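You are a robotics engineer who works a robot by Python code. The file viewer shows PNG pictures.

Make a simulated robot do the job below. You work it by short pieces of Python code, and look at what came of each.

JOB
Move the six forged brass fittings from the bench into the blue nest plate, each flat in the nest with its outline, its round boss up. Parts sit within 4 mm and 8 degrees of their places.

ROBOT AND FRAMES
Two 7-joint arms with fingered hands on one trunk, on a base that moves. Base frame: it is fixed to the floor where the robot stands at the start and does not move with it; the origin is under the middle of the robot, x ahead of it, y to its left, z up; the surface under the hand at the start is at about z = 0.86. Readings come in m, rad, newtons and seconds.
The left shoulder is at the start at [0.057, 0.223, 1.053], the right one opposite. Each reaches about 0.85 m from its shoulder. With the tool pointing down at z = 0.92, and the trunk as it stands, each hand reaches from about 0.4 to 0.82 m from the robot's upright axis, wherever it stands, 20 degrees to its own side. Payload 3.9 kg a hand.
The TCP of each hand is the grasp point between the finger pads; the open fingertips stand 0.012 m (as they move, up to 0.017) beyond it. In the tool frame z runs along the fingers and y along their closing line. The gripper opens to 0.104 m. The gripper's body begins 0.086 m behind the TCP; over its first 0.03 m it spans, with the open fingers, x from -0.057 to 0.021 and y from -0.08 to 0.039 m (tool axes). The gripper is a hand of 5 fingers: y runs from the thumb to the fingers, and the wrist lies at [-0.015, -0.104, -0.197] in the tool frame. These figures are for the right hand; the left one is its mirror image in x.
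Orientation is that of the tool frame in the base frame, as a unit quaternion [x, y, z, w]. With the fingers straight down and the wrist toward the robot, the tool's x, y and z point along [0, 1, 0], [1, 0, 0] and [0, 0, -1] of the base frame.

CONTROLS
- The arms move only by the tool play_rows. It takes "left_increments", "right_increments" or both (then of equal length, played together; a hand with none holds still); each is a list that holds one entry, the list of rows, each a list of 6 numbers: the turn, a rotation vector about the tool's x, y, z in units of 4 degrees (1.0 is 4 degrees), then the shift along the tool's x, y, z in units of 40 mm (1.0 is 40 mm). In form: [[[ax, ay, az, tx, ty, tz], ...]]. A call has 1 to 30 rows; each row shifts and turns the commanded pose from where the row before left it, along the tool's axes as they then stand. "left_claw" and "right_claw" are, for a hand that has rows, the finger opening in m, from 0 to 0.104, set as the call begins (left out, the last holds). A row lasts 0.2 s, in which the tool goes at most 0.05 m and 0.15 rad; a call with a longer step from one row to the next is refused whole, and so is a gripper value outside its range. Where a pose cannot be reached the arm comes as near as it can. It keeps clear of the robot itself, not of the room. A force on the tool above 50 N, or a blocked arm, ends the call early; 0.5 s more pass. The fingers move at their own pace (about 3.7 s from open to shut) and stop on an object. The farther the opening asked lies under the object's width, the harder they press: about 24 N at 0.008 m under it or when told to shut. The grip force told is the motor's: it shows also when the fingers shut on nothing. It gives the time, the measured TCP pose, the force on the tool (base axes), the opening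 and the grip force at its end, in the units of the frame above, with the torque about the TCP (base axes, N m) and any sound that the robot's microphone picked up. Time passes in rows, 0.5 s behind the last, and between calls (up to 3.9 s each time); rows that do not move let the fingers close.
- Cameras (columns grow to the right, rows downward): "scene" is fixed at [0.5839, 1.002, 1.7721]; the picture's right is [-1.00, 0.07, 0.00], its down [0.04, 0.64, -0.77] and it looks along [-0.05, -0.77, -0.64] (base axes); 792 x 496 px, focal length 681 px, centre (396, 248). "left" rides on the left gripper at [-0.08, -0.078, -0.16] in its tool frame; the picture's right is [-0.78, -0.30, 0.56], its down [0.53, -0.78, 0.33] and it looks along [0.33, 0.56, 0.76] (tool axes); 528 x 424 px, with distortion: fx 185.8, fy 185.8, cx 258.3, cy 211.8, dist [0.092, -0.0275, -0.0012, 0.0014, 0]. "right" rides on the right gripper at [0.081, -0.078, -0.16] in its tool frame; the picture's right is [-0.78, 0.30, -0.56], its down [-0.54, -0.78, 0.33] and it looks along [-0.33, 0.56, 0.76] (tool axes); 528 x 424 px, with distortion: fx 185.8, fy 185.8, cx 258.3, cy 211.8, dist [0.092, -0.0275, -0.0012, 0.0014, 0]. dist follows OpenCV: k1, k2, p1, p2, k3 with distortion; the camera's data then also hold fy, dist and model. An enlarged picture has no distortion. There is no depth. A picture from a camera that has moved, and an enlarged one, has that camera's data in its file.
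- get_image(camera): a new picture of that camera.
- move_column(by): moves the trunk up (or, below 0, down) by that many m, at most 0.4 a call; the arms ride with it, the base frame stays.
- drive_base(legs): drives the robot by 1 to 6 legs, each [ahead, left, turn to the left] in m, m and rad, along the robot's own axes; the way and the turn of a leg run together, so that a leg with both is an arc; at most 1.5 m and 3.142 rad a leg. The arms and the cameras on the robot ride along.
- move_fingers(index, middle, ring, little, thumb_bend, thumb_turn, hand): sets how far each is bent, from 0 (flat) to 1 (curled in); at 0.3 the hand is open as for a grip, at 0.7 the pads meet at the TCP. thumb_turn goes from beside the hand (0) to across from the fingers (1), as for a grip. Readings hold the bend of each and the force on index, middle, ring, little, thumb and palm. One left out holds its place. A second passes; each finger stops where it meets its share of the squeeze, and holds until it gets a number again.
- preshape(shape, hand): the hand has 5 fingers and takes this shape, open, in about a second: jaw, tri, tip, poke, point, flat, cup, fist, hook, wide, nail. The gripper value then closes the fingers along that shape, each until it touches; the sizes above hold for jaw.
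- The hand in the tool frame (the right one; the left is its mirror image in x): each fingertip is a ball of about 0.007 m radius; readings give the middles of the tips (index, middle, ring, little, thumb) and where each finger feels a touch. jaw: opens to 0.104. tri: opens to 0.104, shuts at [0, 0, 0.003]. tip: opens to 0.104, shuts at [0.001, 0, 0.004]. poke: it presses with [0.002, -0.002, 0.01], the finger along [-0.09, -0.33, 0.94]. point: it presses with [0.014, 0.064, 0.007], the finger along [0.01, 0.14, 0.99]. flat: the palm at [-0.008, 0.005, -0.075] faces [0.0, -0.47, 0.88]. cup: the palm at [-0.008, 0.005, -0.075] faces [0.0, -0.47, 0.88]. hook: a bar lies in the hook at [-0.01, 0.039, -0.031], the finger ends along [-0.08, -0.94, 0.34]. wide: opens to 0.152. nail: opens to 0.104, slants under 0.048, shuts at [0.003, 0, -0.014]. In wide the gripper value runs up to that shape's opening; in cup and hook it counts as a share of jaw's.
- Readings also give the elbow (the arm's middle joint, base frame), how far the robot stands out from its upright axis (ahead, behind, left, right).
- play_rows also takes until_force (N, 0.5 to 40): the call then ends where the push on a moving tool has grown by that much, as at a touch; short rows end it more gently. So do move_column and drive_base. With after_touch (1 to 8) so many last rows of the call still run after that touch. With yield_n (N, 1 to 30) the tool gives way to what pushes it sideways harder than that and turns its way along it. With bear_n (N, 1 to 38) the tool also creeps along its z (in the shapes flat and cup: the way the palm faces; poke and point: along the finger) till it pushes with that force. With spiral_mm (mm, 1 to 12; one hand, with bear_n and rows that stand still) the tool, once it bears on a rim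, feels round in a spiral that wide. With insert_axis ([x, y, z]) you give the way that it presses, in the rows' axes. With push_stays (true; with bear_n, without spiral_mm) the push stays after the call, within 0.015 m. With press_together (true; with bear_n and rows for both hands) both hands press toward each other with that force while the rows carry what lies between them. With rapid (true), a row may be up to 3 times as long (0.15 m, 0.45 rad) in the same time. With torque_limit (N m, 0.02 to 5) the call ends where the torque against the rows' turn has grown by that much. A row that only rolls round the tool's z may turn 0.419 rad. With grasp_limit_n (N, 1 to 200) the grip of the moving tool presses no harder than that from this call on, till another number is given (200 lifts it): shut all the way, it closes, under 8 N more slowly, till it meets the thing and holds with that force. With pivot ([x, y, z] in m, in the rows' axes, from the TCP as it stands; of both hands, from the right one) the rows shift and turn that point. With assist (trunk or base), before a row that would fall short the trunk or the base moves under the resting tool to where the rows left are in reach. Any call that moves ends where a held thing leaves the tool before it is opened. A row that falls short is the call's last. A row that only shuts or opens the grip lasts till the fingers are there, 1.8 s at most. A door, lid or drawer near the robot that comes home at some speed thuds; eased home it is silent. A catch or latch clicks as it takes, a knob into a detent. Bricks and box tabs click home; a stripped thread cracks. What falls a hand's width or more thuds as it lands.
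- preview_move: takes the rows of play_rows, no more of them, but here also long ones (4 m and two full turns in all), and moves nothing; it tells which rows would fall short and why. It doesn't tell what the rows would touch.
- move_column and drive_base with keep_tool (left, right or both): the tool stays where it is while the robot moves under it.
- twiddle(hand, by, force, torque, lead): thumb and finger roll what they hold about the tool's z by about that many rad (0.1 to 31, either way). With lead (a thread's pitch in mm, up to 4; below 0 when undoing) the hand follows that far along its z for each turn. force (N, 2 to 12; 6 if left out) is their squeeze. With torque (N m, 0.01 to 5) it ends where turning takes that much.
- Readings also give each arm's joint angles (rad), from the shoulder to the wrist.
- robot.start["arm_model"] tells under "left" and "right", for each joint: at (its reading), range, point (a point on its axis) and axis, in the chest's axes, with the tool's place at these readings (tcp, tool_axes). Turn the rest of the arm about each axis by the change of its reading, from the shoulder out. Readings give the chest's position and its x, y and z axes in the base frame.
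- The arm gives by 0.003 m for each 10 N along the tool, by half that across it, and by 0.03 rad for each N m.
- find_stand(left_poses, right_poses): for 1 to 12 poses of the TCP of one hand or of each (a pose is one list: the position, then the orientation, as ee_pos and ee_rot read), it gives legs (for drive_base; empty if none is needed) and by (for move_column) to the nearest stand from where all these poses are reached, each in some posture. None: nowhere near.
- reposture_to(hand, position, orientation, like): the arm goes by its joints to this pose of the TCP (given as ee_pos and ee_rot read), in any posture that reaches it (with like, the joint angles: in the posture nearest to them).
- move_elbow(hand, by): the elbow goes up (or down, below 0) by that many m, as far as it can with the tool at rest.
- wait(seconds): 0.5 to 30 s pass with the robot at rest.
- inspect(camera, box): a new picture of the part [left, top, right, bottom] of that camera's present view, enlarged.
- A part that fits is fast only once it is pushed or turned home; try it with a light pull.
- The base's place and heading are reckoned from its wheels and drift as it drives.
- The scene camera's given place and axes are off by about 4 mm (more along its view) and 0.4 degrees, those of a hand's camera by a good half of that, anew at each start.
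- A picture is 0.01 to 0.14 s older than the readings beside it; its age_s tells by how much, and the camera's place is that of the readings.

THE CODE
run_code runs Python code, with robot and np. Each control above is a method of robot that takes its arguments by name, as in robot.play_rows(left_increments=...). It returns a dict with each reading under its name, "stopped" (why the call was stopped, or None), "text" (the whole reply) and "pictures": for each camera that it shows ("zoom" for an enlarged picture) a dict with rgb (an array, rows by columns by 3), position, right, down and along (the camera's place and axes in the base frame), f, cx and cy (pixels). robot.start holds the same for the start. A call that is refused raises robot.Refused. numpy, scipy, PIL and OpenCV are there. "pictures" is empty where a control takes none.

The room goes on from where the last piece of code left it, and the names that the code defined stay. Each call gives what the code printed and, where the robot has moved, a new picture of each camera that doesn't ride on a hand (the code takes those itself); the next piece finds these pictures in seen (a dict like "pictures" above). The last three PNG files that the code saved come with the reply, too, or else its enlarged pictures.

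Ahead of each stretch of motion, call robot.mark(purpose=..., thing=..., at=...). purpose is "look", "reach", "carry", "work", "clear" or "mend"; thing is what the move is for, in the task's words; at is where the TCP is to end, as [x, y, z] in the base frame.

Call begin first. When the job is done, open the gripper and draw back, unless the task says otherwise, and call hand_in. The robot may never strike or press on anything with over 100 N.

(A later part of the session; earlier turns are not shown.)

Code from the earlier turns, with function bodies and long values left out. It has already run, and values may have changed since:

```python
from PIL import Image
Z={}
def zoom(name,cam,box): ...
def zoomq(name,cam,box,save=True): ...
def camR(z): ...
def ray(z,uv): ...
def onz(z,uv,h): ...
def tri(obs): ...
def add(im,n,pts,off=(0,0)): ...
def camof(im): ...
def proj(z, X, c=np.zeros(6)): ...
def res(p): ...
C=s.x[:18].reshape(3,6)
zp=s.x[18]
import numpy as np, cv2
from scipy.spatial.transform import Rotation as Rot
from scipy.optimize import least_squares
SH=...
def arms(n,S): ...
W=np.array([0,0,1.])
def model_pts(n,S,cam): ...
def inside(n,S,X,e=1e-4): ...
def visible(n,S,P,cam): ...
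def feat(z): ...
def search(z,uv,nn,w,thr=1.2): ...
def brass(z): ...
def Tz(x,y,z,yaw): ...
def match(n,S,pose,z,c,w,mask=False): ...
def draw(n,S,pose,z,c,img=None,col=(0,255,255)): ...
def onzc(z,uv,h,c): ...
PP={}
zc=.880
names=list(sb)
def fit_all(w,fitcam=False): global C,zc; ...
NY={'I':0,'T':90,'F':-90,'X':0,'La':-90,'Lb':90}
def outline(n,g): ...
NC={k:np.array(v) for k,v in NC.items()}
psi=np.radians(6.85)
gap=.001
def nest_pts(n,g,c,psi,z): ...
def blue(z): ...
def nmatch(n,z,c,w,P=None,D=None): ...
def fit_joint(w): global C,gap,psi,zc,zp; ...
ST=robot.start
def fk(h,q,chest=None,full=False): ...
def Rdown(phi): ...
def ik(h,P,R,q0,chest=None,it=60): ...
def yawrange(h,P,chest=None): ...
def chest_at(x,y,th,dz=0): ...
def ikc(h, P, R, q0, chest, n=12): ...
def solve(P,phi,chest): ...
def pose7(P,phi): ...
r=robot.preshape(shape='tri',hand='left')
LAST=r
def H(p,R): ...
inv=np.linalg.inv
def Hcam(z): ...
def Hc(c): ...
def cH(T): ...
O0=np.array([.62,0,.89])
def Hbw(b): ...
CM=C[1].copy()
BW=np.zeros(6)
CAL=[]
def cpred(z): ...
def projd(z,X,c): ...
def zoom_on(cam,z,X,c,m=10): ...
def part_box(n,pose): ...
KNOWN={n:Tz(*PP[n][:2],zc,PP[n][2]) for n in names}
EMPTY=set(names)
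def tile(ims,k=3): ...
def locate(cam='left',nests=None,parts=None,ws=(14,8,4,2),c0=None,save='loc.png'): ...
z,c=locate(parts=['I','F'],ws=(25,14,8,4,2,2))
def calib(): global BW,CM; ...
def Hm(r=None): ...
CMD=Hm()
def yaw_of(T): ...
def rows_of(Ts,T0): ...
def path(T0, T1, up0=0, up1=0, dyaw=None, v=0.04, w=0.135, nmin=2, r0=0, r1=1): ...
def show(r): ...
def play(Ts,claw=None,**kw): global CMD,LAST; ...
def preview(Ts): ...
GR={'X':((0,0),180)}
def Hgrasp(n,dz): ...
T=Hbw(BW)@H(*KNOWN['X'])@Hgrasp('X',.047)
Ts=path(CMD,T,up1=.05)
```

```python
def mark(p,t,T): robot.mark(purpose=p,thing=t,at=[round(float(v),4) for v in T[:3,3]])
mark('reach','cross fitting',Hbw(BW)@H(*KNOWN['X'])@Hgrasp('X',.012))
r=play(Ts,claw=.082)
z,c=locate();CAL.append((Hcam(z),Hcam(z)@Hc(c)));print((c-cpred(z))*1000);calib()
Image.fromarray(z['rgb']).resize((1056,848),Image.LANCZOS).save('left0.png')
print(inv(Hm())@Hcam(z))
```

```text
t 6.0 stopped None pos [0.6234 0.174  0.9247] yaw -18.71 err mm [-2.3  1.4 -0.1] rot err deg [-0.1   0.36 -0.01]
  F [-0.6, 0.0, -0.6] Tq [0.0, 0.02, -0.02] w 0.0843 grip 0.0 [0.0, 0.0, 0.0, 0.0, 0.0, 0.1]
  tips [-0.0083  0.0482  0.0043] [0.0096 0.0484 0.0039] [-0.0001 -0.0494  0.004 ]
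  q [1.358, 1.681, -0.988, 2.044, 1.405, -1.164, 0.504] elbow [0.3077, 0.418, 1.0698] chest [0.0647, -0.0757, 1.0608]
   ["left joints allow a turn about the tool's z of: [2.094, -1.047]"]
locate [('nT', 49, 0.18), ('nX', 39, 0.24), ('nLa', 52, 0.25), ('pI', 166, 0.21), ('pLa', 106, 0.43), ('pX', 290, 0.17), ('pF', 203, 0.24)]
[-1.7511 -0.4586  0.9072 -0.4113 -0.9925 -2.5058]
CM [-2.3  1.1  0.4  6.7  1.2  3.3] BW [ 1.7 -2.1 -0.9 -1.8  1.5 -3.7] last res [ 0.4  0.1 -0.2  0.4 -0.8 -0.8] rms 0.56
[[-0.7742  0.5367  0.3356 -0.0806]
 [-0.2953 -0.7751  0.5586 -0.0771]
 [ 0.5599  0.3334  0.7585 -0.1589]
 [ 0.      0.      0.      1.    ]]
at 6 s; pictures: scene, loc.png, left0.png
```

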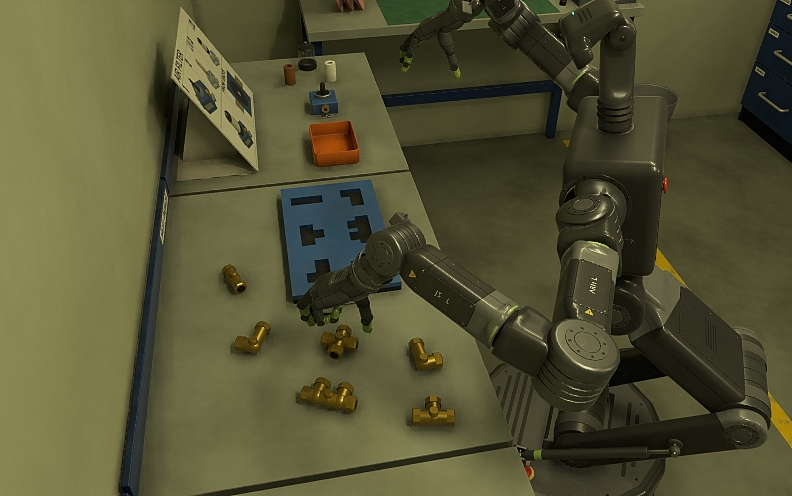

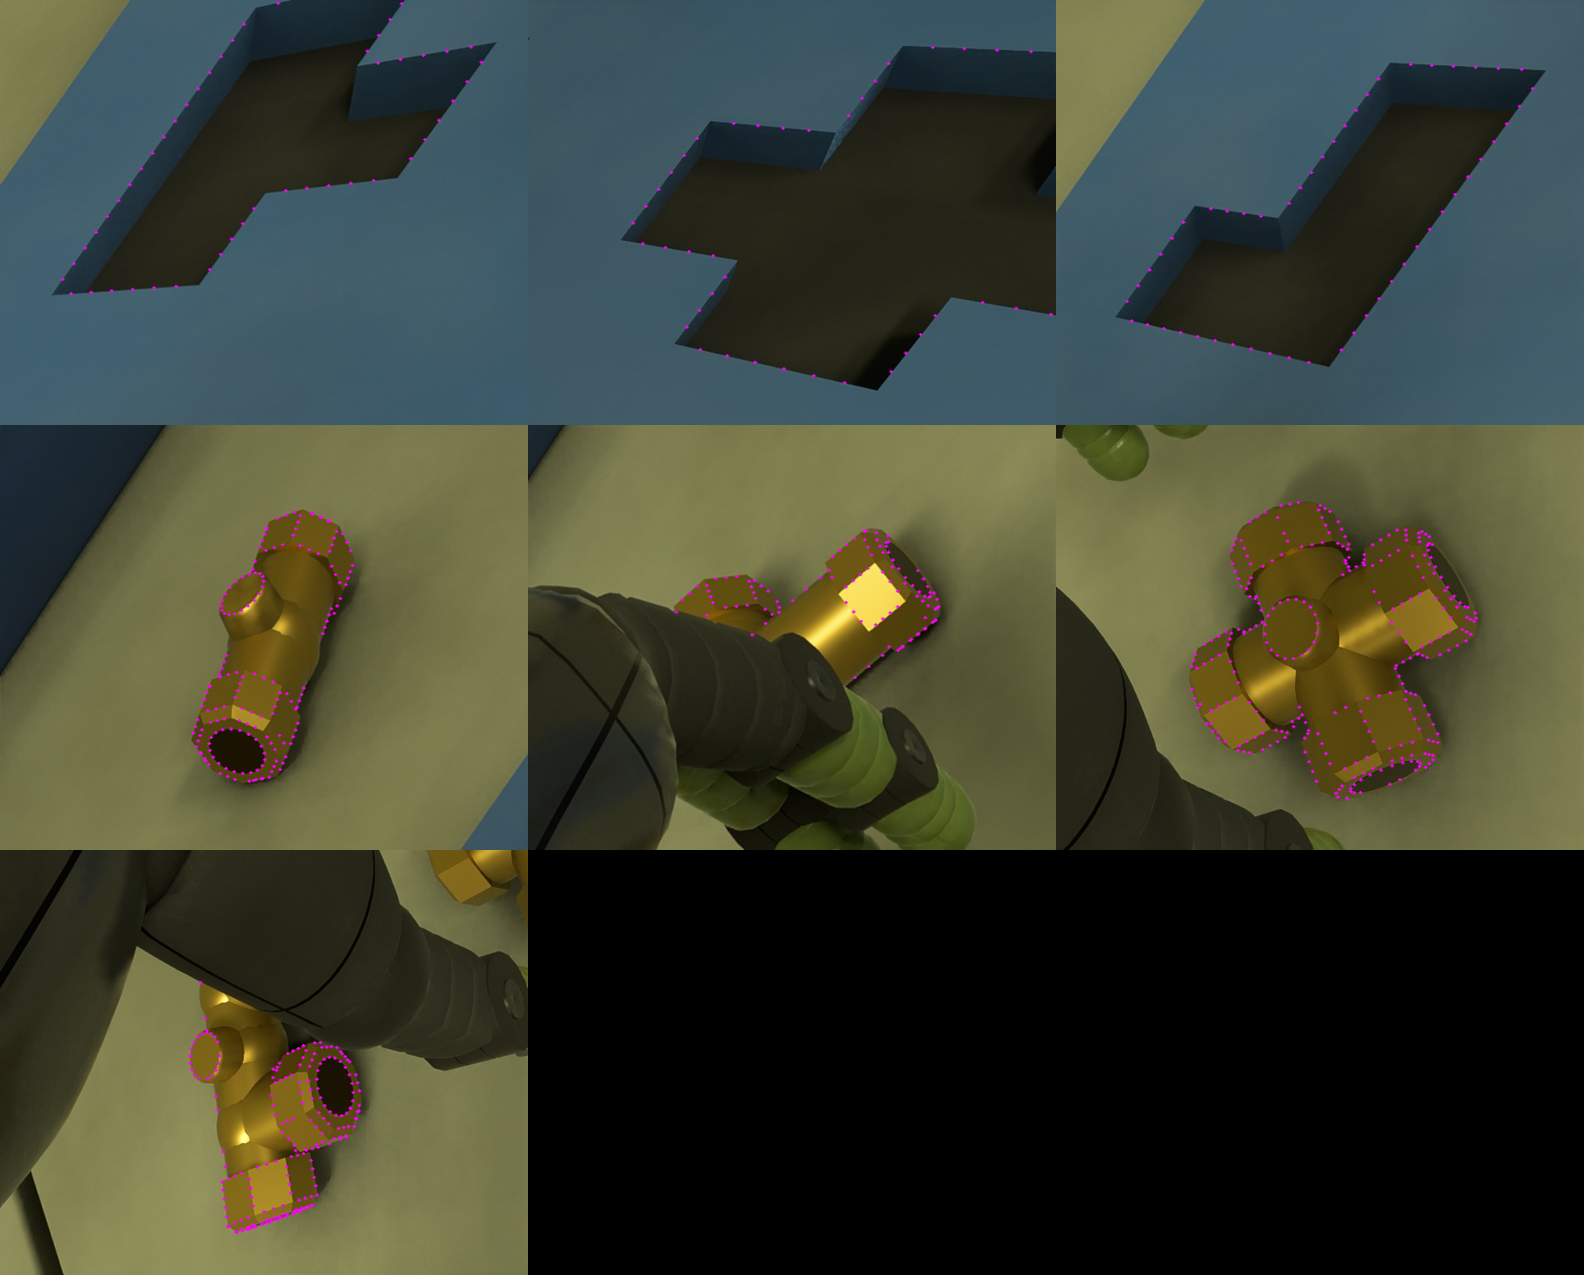

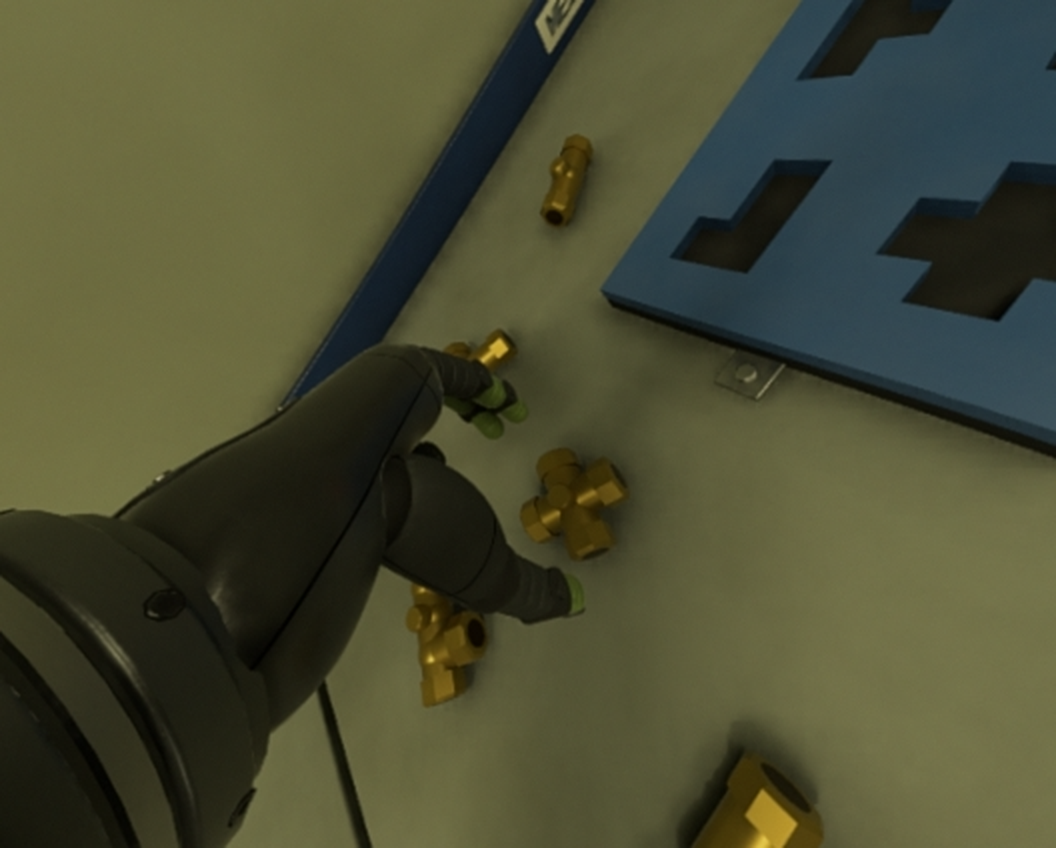

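```python
r=robot.get_image(camera='left');print(r['text'][:900]);z=r['pictures']['left']
TC0=inv(Hm(ST))@Hcam(Z['left0']);print(TC0)
def tips_overlay(cam,Tt,c,tips,name):
    z=robot.get_image(camera=cam)['pictures'][cam]
    X=np.array(tips)[[0,1,4]]@Tt[:3,:3].T+Tt[:3,3];ims=[]
    for sub in ([0,1],[2]):
        zz=zoom_on(cam,z,X[sub],c,22);im=np.ascontiguousarray(zz['rgb'].copy())
        for x in X[sub]:
            d=x-zz['position'];d/=np.linalg.norm(d);a=np.cross(d,W);a/=np.linalg.norm(a);b=np.cross(d,a);t=np.arange(36)*np.pi/18
            for u in proj(zz,x+.007*(np.outer(np.cos(t),a)+np.outer(np.sin(t),b)),c): cv2.circle(im,(int(u[0]),int(u[1])),1,(255,0,255),-1)
        ims.append(im)
    Image.fromarray(np.hstack(ims)).save(name)
Tt=Hcam(z)@inv(TC0);print(Tt)
tips=r.get('left_fingertips',LAST['left_fingertips'])
tips_overlay('left',Tt,CM,tips,'tipl.png');tips_overlay('scene',inv(Hbw(BW))@Tt,C[0],tips,'tips.png')
```

```text
taken
[[-0.7761  0.5356  0.3328 -0.0797]
 [-0.2975 -0.7763  0.5557 -0.0773]
 [ 0.556   0.3322  0.7619 -0.1604]
 [ 0.      0.      0.      1.    ]]
[[ 0.3207  0.9472 -0.0012  0.6241]
 [ 0.9472 -0.3207  0.0002  0.1734]
 [-0.0002 -0.0012 -1.      0.9238]
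 [ 0.      0.      0.      1.    ]]
at 6 s; pictures: tipl.png, tips.png
```

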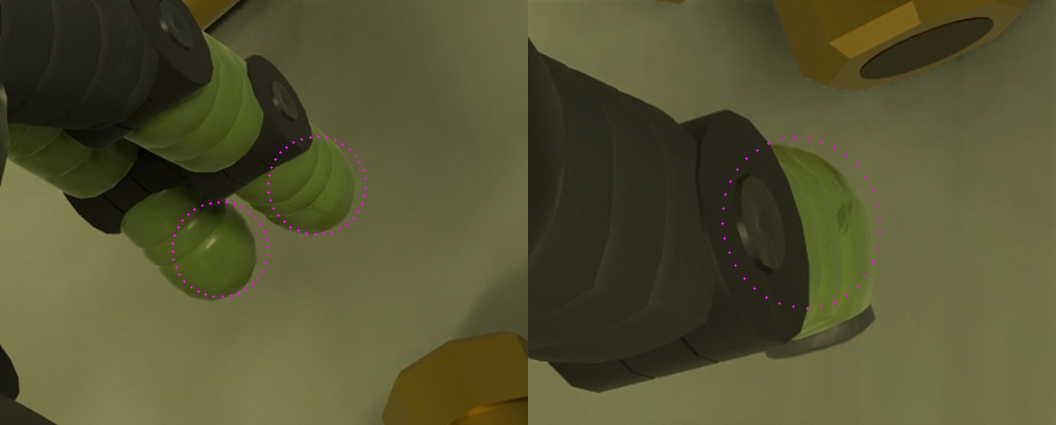

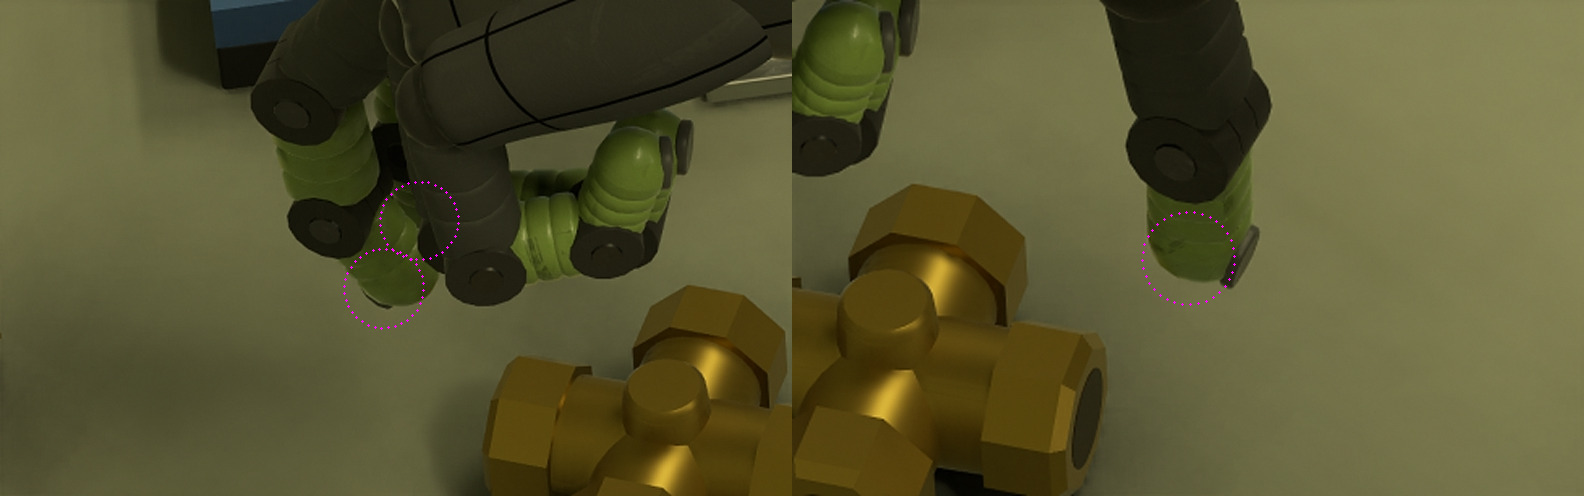

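```python
def truecam(zz,c):
    T=Hcam(zz)@Hc(c);d=dict(zz);d.update(position=T[:3,3],right=T[:3,0],down=T[:3,1],along=T[:3,2]);return d
X=np.array(tips)[[0,1,4]]@Tt[:3,:3].T+Tt[:3,3];Tw=inv(Hbw(BW))@Tt;Xw=np.array(tips)[[0,1,4]]@Tw[:3,:3].T+Tw[:3,3]
zs=robot.get_image(camera='scene')['pictures']['scene']
zl1=zoom_on('left',z,X[[0,1]],CM,22);zl2=zoom_on('left',z,X[[2]],CM,22);zs1=zoom_on('scene',zs,Xw[[0,1]],C[0],22);zs2=zoom_on('scene',zs,Xw[[2]],C[0],22)
Ttool_w=Hcam(z)@Hc(c)@inv(Hc(CM))@inv(TC0)
for o in ([(truecam(zl1,c),(209,253)),(truecam(zs1,C[0]),(398,268))],[(truecam(zl2,c),(795-528,235)),(truecam(zs2,C[0]),(1194-792,236))]):
    x,e=tri(o);print(x,e,(inv(Ttool_w)@np.r_[x,1])[:3])
zr=robot.get_image(camera='right')['pictures']['right']
print(Ttool_w)
```

```text
[0.6676 0.1696 0.9264] [np.float64(0.1), np.float64(0.1)] [ 0.0087  0.0452 -0.0014]
[0.5736 0.1907 0.9254] [np.float64(0.2), np.float64(0.2)] [-0.0011 -0.0507 -0.0003]
[[ 0.3178  0.9482 -0.0007  0.622 ]
 [ 0.9482 -0.3178  0.0023  0.1756]
 [ 0.0019 -0.0014 -1.      0.9251]
 [ 0.      0.      0.      1.    ]]
at 6 s; pictures: 071_zoom.png, 072_zoom.png, 073_zoom.png
```

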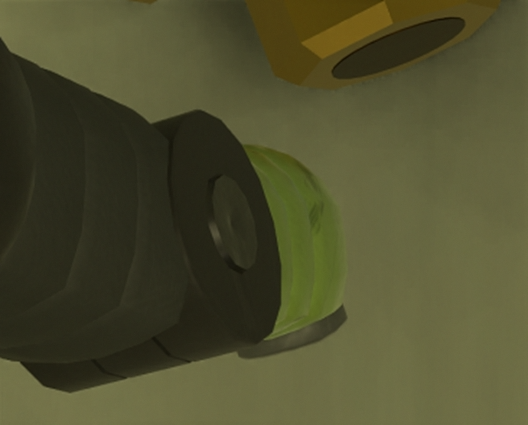

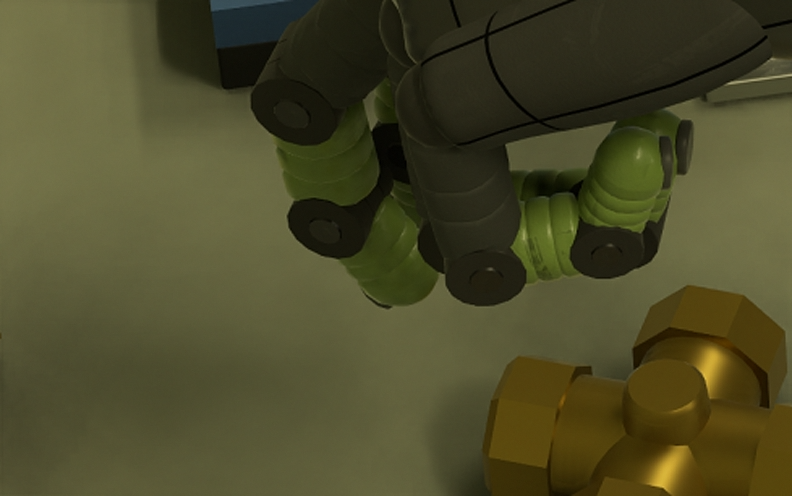

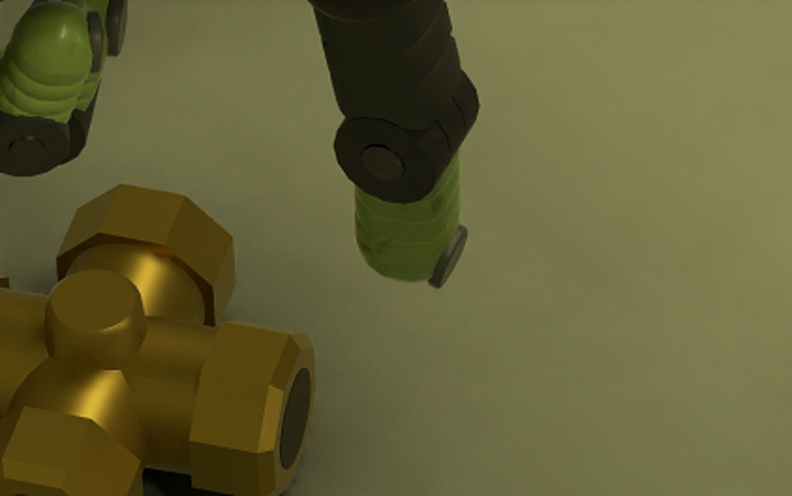

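```python
Tcw=Hcam(z)@Hc(c)
TIPOBS=[((inv(Tcw)@[.6676,.1696,.9264,1]),[.0096,.0473,.004]),((inv(Tcw)@[.5736,.1907,.9254,1]),[0,-.0483,.0041])]
def calib():
    global CM,BW
    def f(p):
        r=[]
        for xc,xt in TIPOBS: r+=list(((TC0@Hc(p[:6])@xc)[:3]-xt)/.0008)
        for Tr,Tw in CAL:
            E=inv(Hbw(p[6:])@Tw)@Tr@Hc(p[:6])
            tc=np.array([-.05,.035,.19,1])
            r+=list((E@tc-tc)[:3]/.0005)+list(Rot.from_matrix(E[:3,:3]).as_rotvec()/.002)
        return np.r_[r,p[:6]/np.r_[[.0025,.0025,.004],[.004]*3],p[6:]/np.array([.005,.005,.005,.003,.003,.01])]
    s=least_squares(f,np.r_[CM,BW],x_scale=1e-3);CM,BW=s.x[:6],s.x[6:]
    print('CM',np.round(CM*1000,1),'BW',np.round(BW*1000,1),'last res',np.round(s.fun[-18:-12]*[.5,.5,.5,2,2,2],1),'rms',np.sqrt(np.mean(s.fun[:-12]**2)).round(2))
calib()
def tool_w(z,c): return Hcam(z)@Hc(c)@inv(Hc(CM))@inv(TC0)
def desc(T): return f'{np.round(T[:3,3]*1000,1)} mm, {np.round(np.degrees(Rot.from_matrix(T[:3,:3]).as_rotvec()),2)} deg'
def look(**kw):
    global z,c,TW
    z,c=locate(**kw);CAL.append((Hcam(z),Hcam(z)@Hc(c)));calib();TW=tool_w(z,c)
    print('reading vs CMD',desc(inv(CMD)@Hcam(z)@inv(TC0)),'| seen vs CMD',desc(inv(CMD)@Hbw(BW)@TW))
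TW=tool_w(z,c);print('seen vs CMD',desc(inv(CMD)@Hbw(BW)@TW))
G=H(*KNOWN['X'])@Hgrasp('X',.0095)
D=inv(TW)@G;print(desc(D))
r=play(path(CMD,CMD@D,up1=.01,v=.015))
look();print('left to go',desc(inv(TW)@G))
tips_overlay('left',TW,c,LAST['left_fingertips'],'tipl.png');tips_overlay('scene',TW,C[0],LAST['left_fingertips'],'tips.png')
```

```text
CM [-1.1  1.5  5.5  6.4  0.2  2.4] BW [ 3.9 -2.1 -5.6 -1.6  2.  -5. ] last res [ 0.4  0.2 -0.2  0.4 -0.4 -1. ] rms 0.48
seen vs CMD [ 0.5 -1.4  0.9] mm, [0.14 0.   0.04] deg
[-1.2  2.9 41.7] mm, [-0.04 -0.13 -0.21] deg
t 7.4 stopped None pos [0.6265 0.1704 0.8839] yaw -18.3 err mm [-1.5 -0.2  0.8] rot err deg [ 0.12 -0.14  0.19]
  F [-0.2, 0.3, -0.7] Tq [-0.02, -0.01, 0.01] w 0.0843 grip 0.1 [0.1, 0.0, 0.0, 0.0, 0.0, 0.0]
  tips [-0.0083  0.0482  0.0043] [0.0096 0.0484 0.0039] [-0.0001 -0.0494  0.004 ]
  q [1.285, 1.691, -1.065, 2.066, 1.312, -1.03, 0.567] elbow [0.3049, 0.4163, 1.0739] chest [0.0646, -0.0757, 1.0608]
   ["left joints allow a turn about the tool's z of: [3.316, -1.222]"]
locate [('nLa', 52, 0.15), ('pI', 175, 0.19), ('pLa', 129, 0.54), ('pX', 282, 0.16), ('pF', 242, 0.21)]
CM [-1.1  1.5  5.5  6.1  0.2  2.6] BW [ 3.8 -2.6 -5.4 -3.   2.1 -5.1] last res [ 0.4 -0.4 -0.1  0.8  1.8 -1.1] rms 0.59
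reading vs CMD [-1.3 -0.4  0.8] mm, [-0.21  0.02 -0.2 ] deg | seen vs CMD [-0.6 -0.6  0.9] mm, [-0.21  0.15 -0.21] deg
left to go [ 0.6 -0.7  0.1] mm, [ 0.33 -0.22  0.26] deg
at 7 s; pictures: scene, loc.png, tipl.png, tips.png
```

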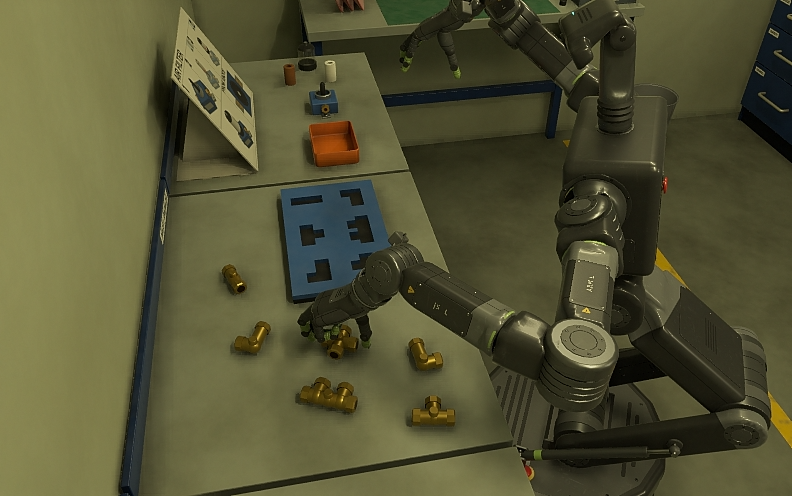

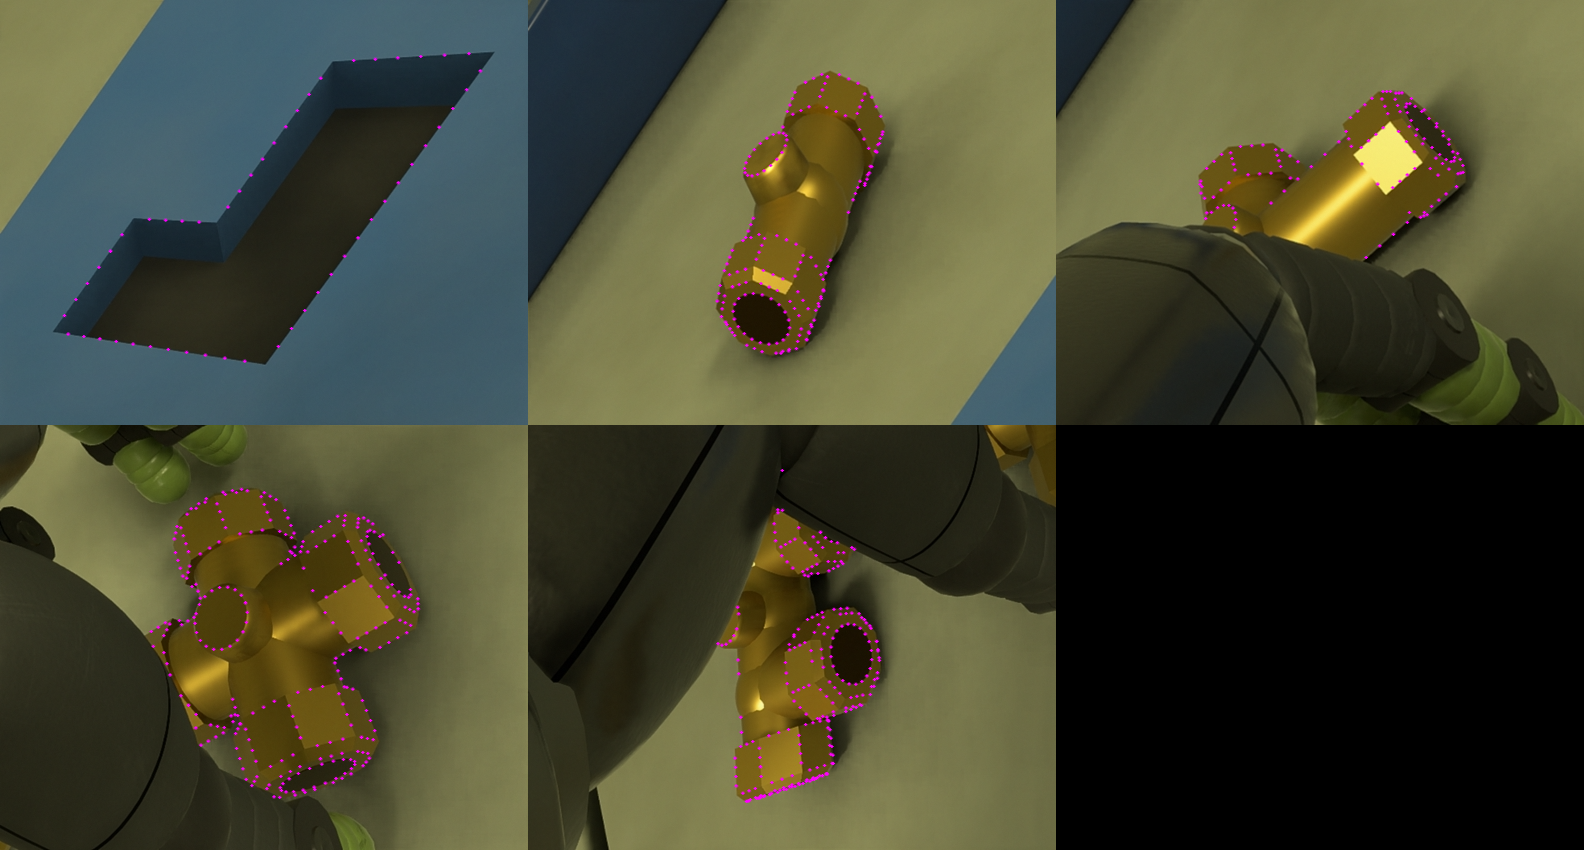

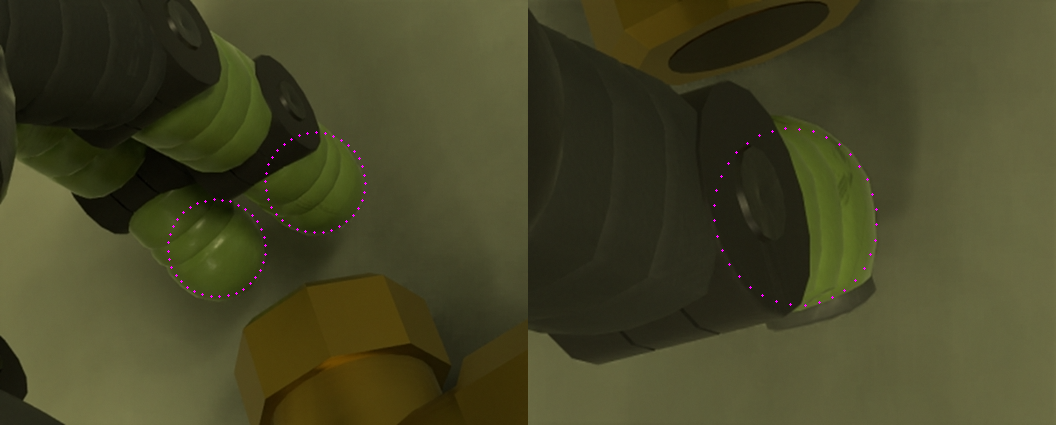

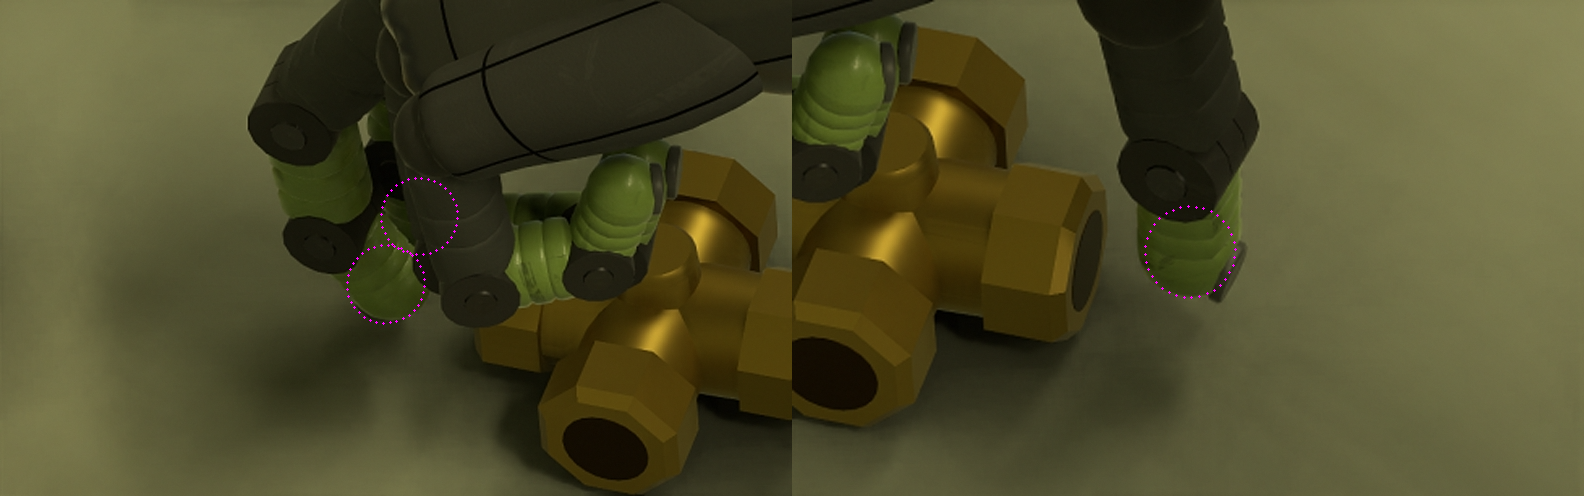

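```python
def fitpart(n,T0,V,ws=(14,8,4,2),save='part.png'):
    # V: list of (zoom, c); T0 start pose in W
    T=T0.copy()
    for w in ws:
        M=[]
        for zz,cc in V:
            idx,q,nn,cm=match(n,SH,(T[:3,3],T[:3,:3]),zz,cc,w,True)
            if len(idx)>10:M.append((zz,cc,model_pts(n,SH,cm)[0][idx],q,nn))
        def f(p):
            A=T@H(p[:3],Rot.from_rotvec(p[3:]).as_matrix())
            return np.concatenate([((proj(zz,P@A[:3,:3].T+A[:3,3],cc)-q)*nn).sum(1) for zz,cc,P,q,nn in M]+[p[:3]/.02,p[3:]/.5])
        s=least_squares(f,np.zeros(6),loss='cauchy',f_scale=max(.4,w/4),x_scale=[1e-3]*3+[.03]*3)
        T=T@H(s.x[:3],Rot.from_rotvec(s.x[3:]).as_matrix())
    print('fit',n,[len(m[2]) for m in M],'med',np.median(np.abs(s.fun)).round(2))
    if save:
        ims=[draw(n,SH,(T[:3,3],T[:3,:3]),zz,cc) for zz,cc in V];ims=[np.pad(i,((0,496-i.shape[0]),(0,0),(0,0))) for i in ims]
        Image.fromarray(np.hstack(ims)).save(save)
    return T
def seepart(n,T0,cams=('left','scene'),**kw):
    V=[]
    for cam in cams:
        zf,cc=(z,c) if cam=='left' else (ST['pictures']['scene'],C[0])
        zz=zoom_on(cam,zf,part_box(n,(T0[:3,3],T0[:3,:3])),cc,12)
        if zz is not None:V.append((zz,cc))
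    return fitpart(n,T0,V,**kw)
def grip(w,n=3,**kw): return play([CMD.copy() for _ in range(n)],claw=w,**kw)
r=grip(0.0,1,grasp_limit_n=16)
P0=H(*KNOWN.pop('X'))
look(save=None);PW=seepart('X',P0,ws=(20,14,8,4,2));print('moved',desc(inv(P0)@PW));print('in hand',desc(inv(PW)@TW@inv(Hgrasp('X',0))))
```

```text
t 10.0 stopped None pos [0.6267 0.1705 0.8837] yaw -18.3 err mm [-1.3 -0.1  0.6] rot err deg [ 0.12 -0.14  0.19]
  F [-0.4, 1.0, 0.0] Tq [-0.02, -0.03, -0.02] w 0.0589 grip 15.8 [6.9, 7.3, 0.1, 0.0, 14.7, 0.0]
  tips [-0.0076  0.0358  0.004 ] [0.0086 0.0351 0.0039] [ 0.     -0.0393  0.0029]
  q [1.285, 1.691, -1.065, 2.066, 1.312, -1.028, 0.565] elbow [0.3049, 0.4163, 1.0739] chest [0.0647, -0.0756, 1.0608]
   ['left_touch: [[-0.0082, 0.0304, 0.0045], [0.0087, 0.0299, 0.0044], -, -, [-0.0003, -0.0347, 0.003]]', "left joints allow a turn about the tool's z of: [3.316, -1.222]"]
locate [('nLa', 52, 0.17), ('pI', 174, 0.18), ('pLa', 131, 0.54), ('pF', 240, 0.22)]
CM [-1.1  1.5  5.5  6.   0.2  2.6] BW [ 3.9 -2.8 -5.3 -3.6  2.  -5.2] last res [ 0.3 -0.4 -0.1  0.8  0.9 -0.9] rms 0.58
reading vs CMD [-1.2 -0.3  1. ] mm, [-0.22  0.02 -0.19] deg | seen vs CMD [-0.7 -0.4  1.1] mm, [-0.19  0.11 -0.2 ] deg
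fit X [256, 239] med 0.17
moved [ 1.5  0.  -0. ] mm, [-0.   -0.07 -0.23] deg
in hand [-2.3  0.4  9.4] mm, [-0.21  0.37  0.47] deg
at 10 s; pictures: scene, part.png
```

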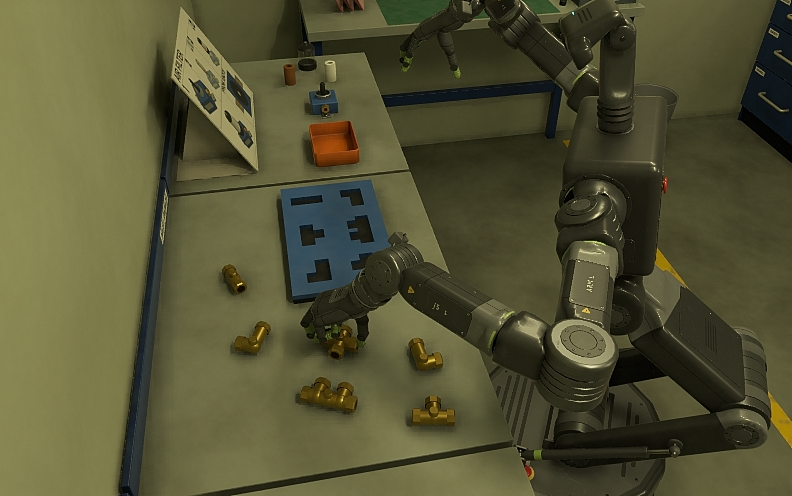

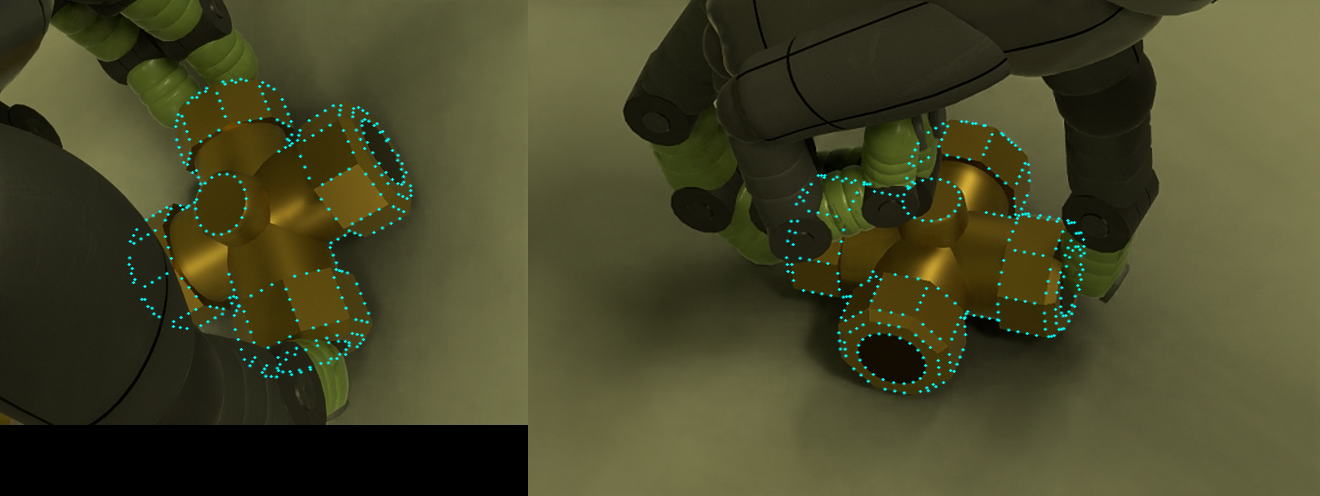

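```python
ZS=zp-.010+.013
def Hnest(n,dz=0,k=0): return H(*Tz(*NC[n],ZS+dz,psi+np.radians(NY[n]+k)))
INH=inv(TW)@PW
def target(Gw):
    return Hbw(BW)@Gw
Gw=Hnest('X',.017,180)@inv(INH);print(yaw_of(Gw))
Ts=path(CMD,target(Gw),up0=.06,up1=.03);preview(Ts)
mark('carry','cross fitting',target(Hnest('X',0,180)@inv(INH)))
r=play(Ts)
look();PW=seepart('X',TW@INH);print('slip',desc(inv(INH)@inv(TW)@PW));INH=inv(TW)@PW
print('part in nest frame',desc(inv(Hnest('X',0,180))@PW))
```

```text
7.388150187674687
8 every row is in reach
left fingertips at the last pose, as now bent (base frame): [[0.603, -0.031, 0.909], [0.601, -0.014, 0.909], [0.557, -0.003, 0.972], [0.556, 0.008, 0.979], [0.529, -0.032, 0.909]]
t 11.7 stopped stopped in row 6 (left hand): the held thing left the tool; the commanded pose is now the measured one pos [0.5846 0.0232 0.9388] yaw 0.4 err mm [15.2 49.9 27. ] rot err deg [ 0.08 -0.17 -6.69]
  F [0.9, -0.8, 0.5] Tq [0.0, -0.04, -0.03] w 0.0197 grip 0.1 [0.0, 0.0, 0.0, 0.1, 0.0, 0.0]
  tips [-0.0089  0.0174  0.0044] [0.0087 0.0174 0.004 ] [-0.0005 -0.0178  0.0032]
  q [1.497, 1.134, -0.979, 2.25, 1.054, -1.829, 1.319] elbow [0.4439, 0.3174, 1.0288] chest [0.0648, -0.076, 1.0606]
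   ["left joints allow a turn about the tool's z of: [4.014, -1.92]", 'stopped in row 6 (left hand): the held thing left the tool; the commanded pose is now the measured one']
locate [('nF', 67, 0.14), ('nT', 55, 0.18), ('nI', 44, 0.19), ('nX', 56, 0.17), ('nLa', 52, 0.15), ('pI', 160, 0.24), ('pLb', 133, 0.7)]
CM [-1.1  1.6  5.3  4.9 -1.8 -0.6] BW [ 2.9 -3.  -5.3 -3.4  3.1 -8.5] last res [-0.3  0.8 -0.4 -0.4 -1.5 -2.4] rms 0.73
reading vs CMD [1.1 0.1 1.4] mm, [ 0.08  0.13 -0.28] deg | seen vs CMD [0.6 0.7 1.5] mm, [ 0.15  0.13 -0.13] deg
fit X [] med 0.0
slip [-0. -0.  0.] mm, [ 0. -0.  0.] deg
part in nest frame [-22.5 -48.6  42.6] mm, [-0.2   0.07 -6.36] deg
at 12 s; pictures: scene, loc.png, part.png
```

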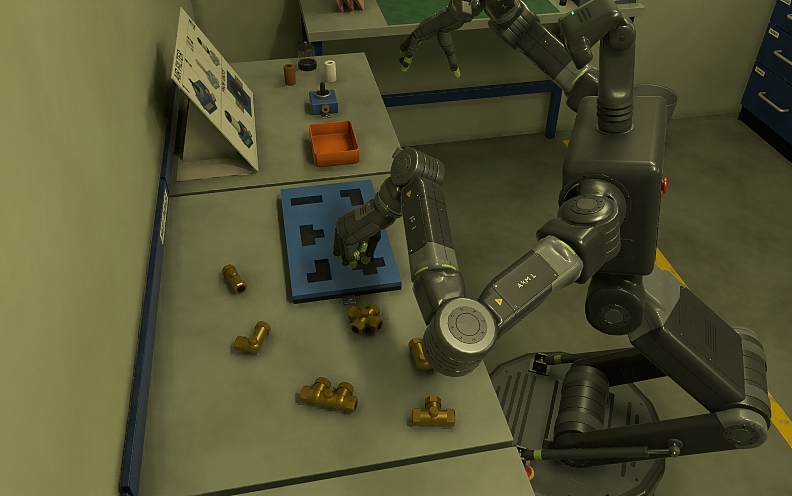

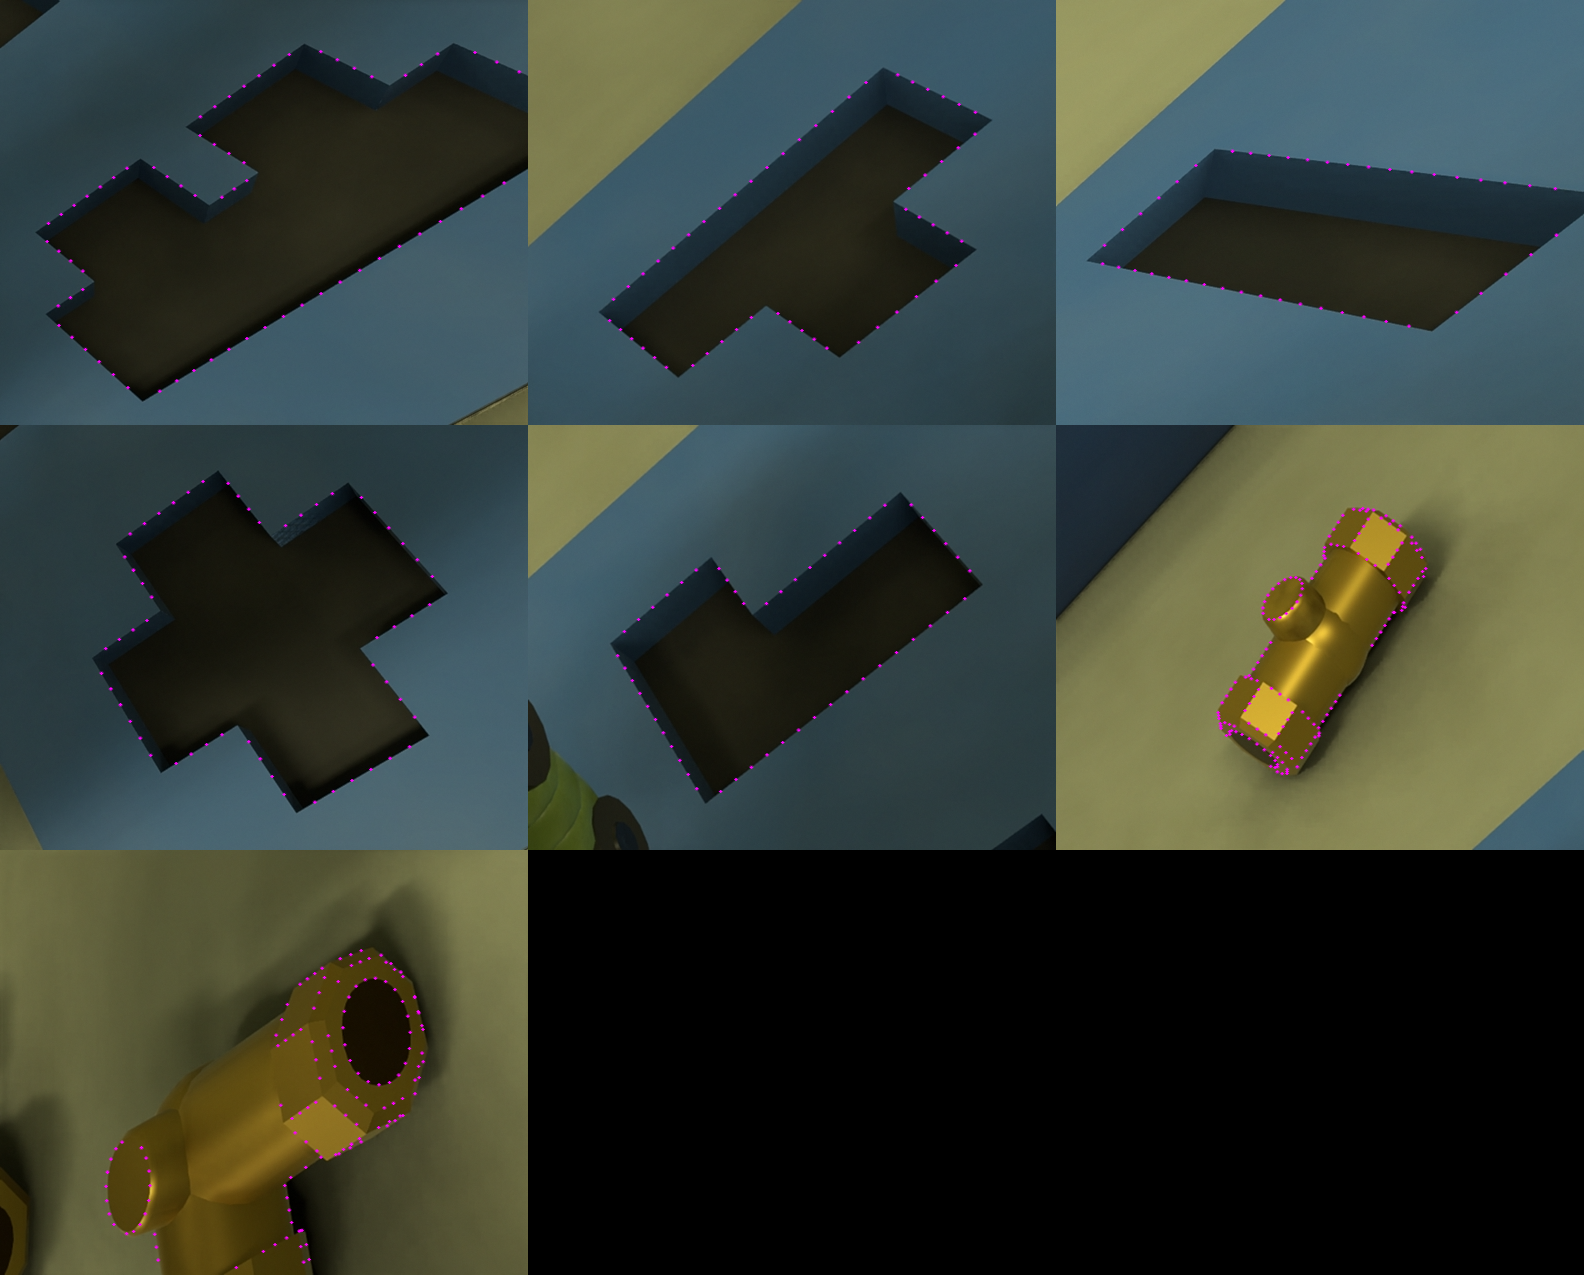

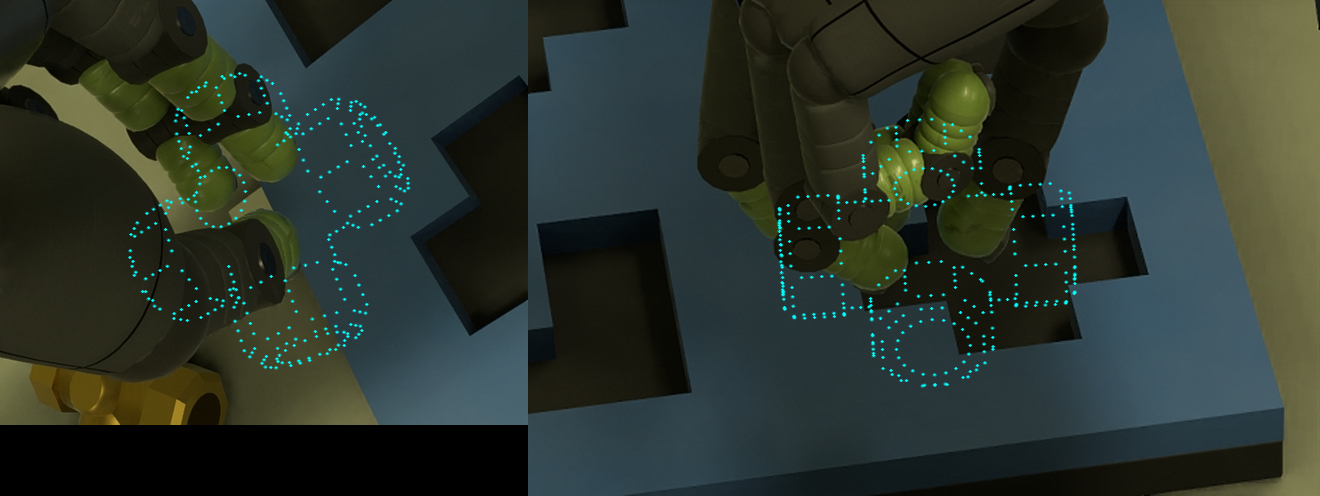

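```python
zz=zoomq('sX2','scene',[315,285,415,347])
zz=zoomq('parts2','scene',[200,250,480,450])
```

```text
at 12 s; pictures: sX2.png, parts2.png
```

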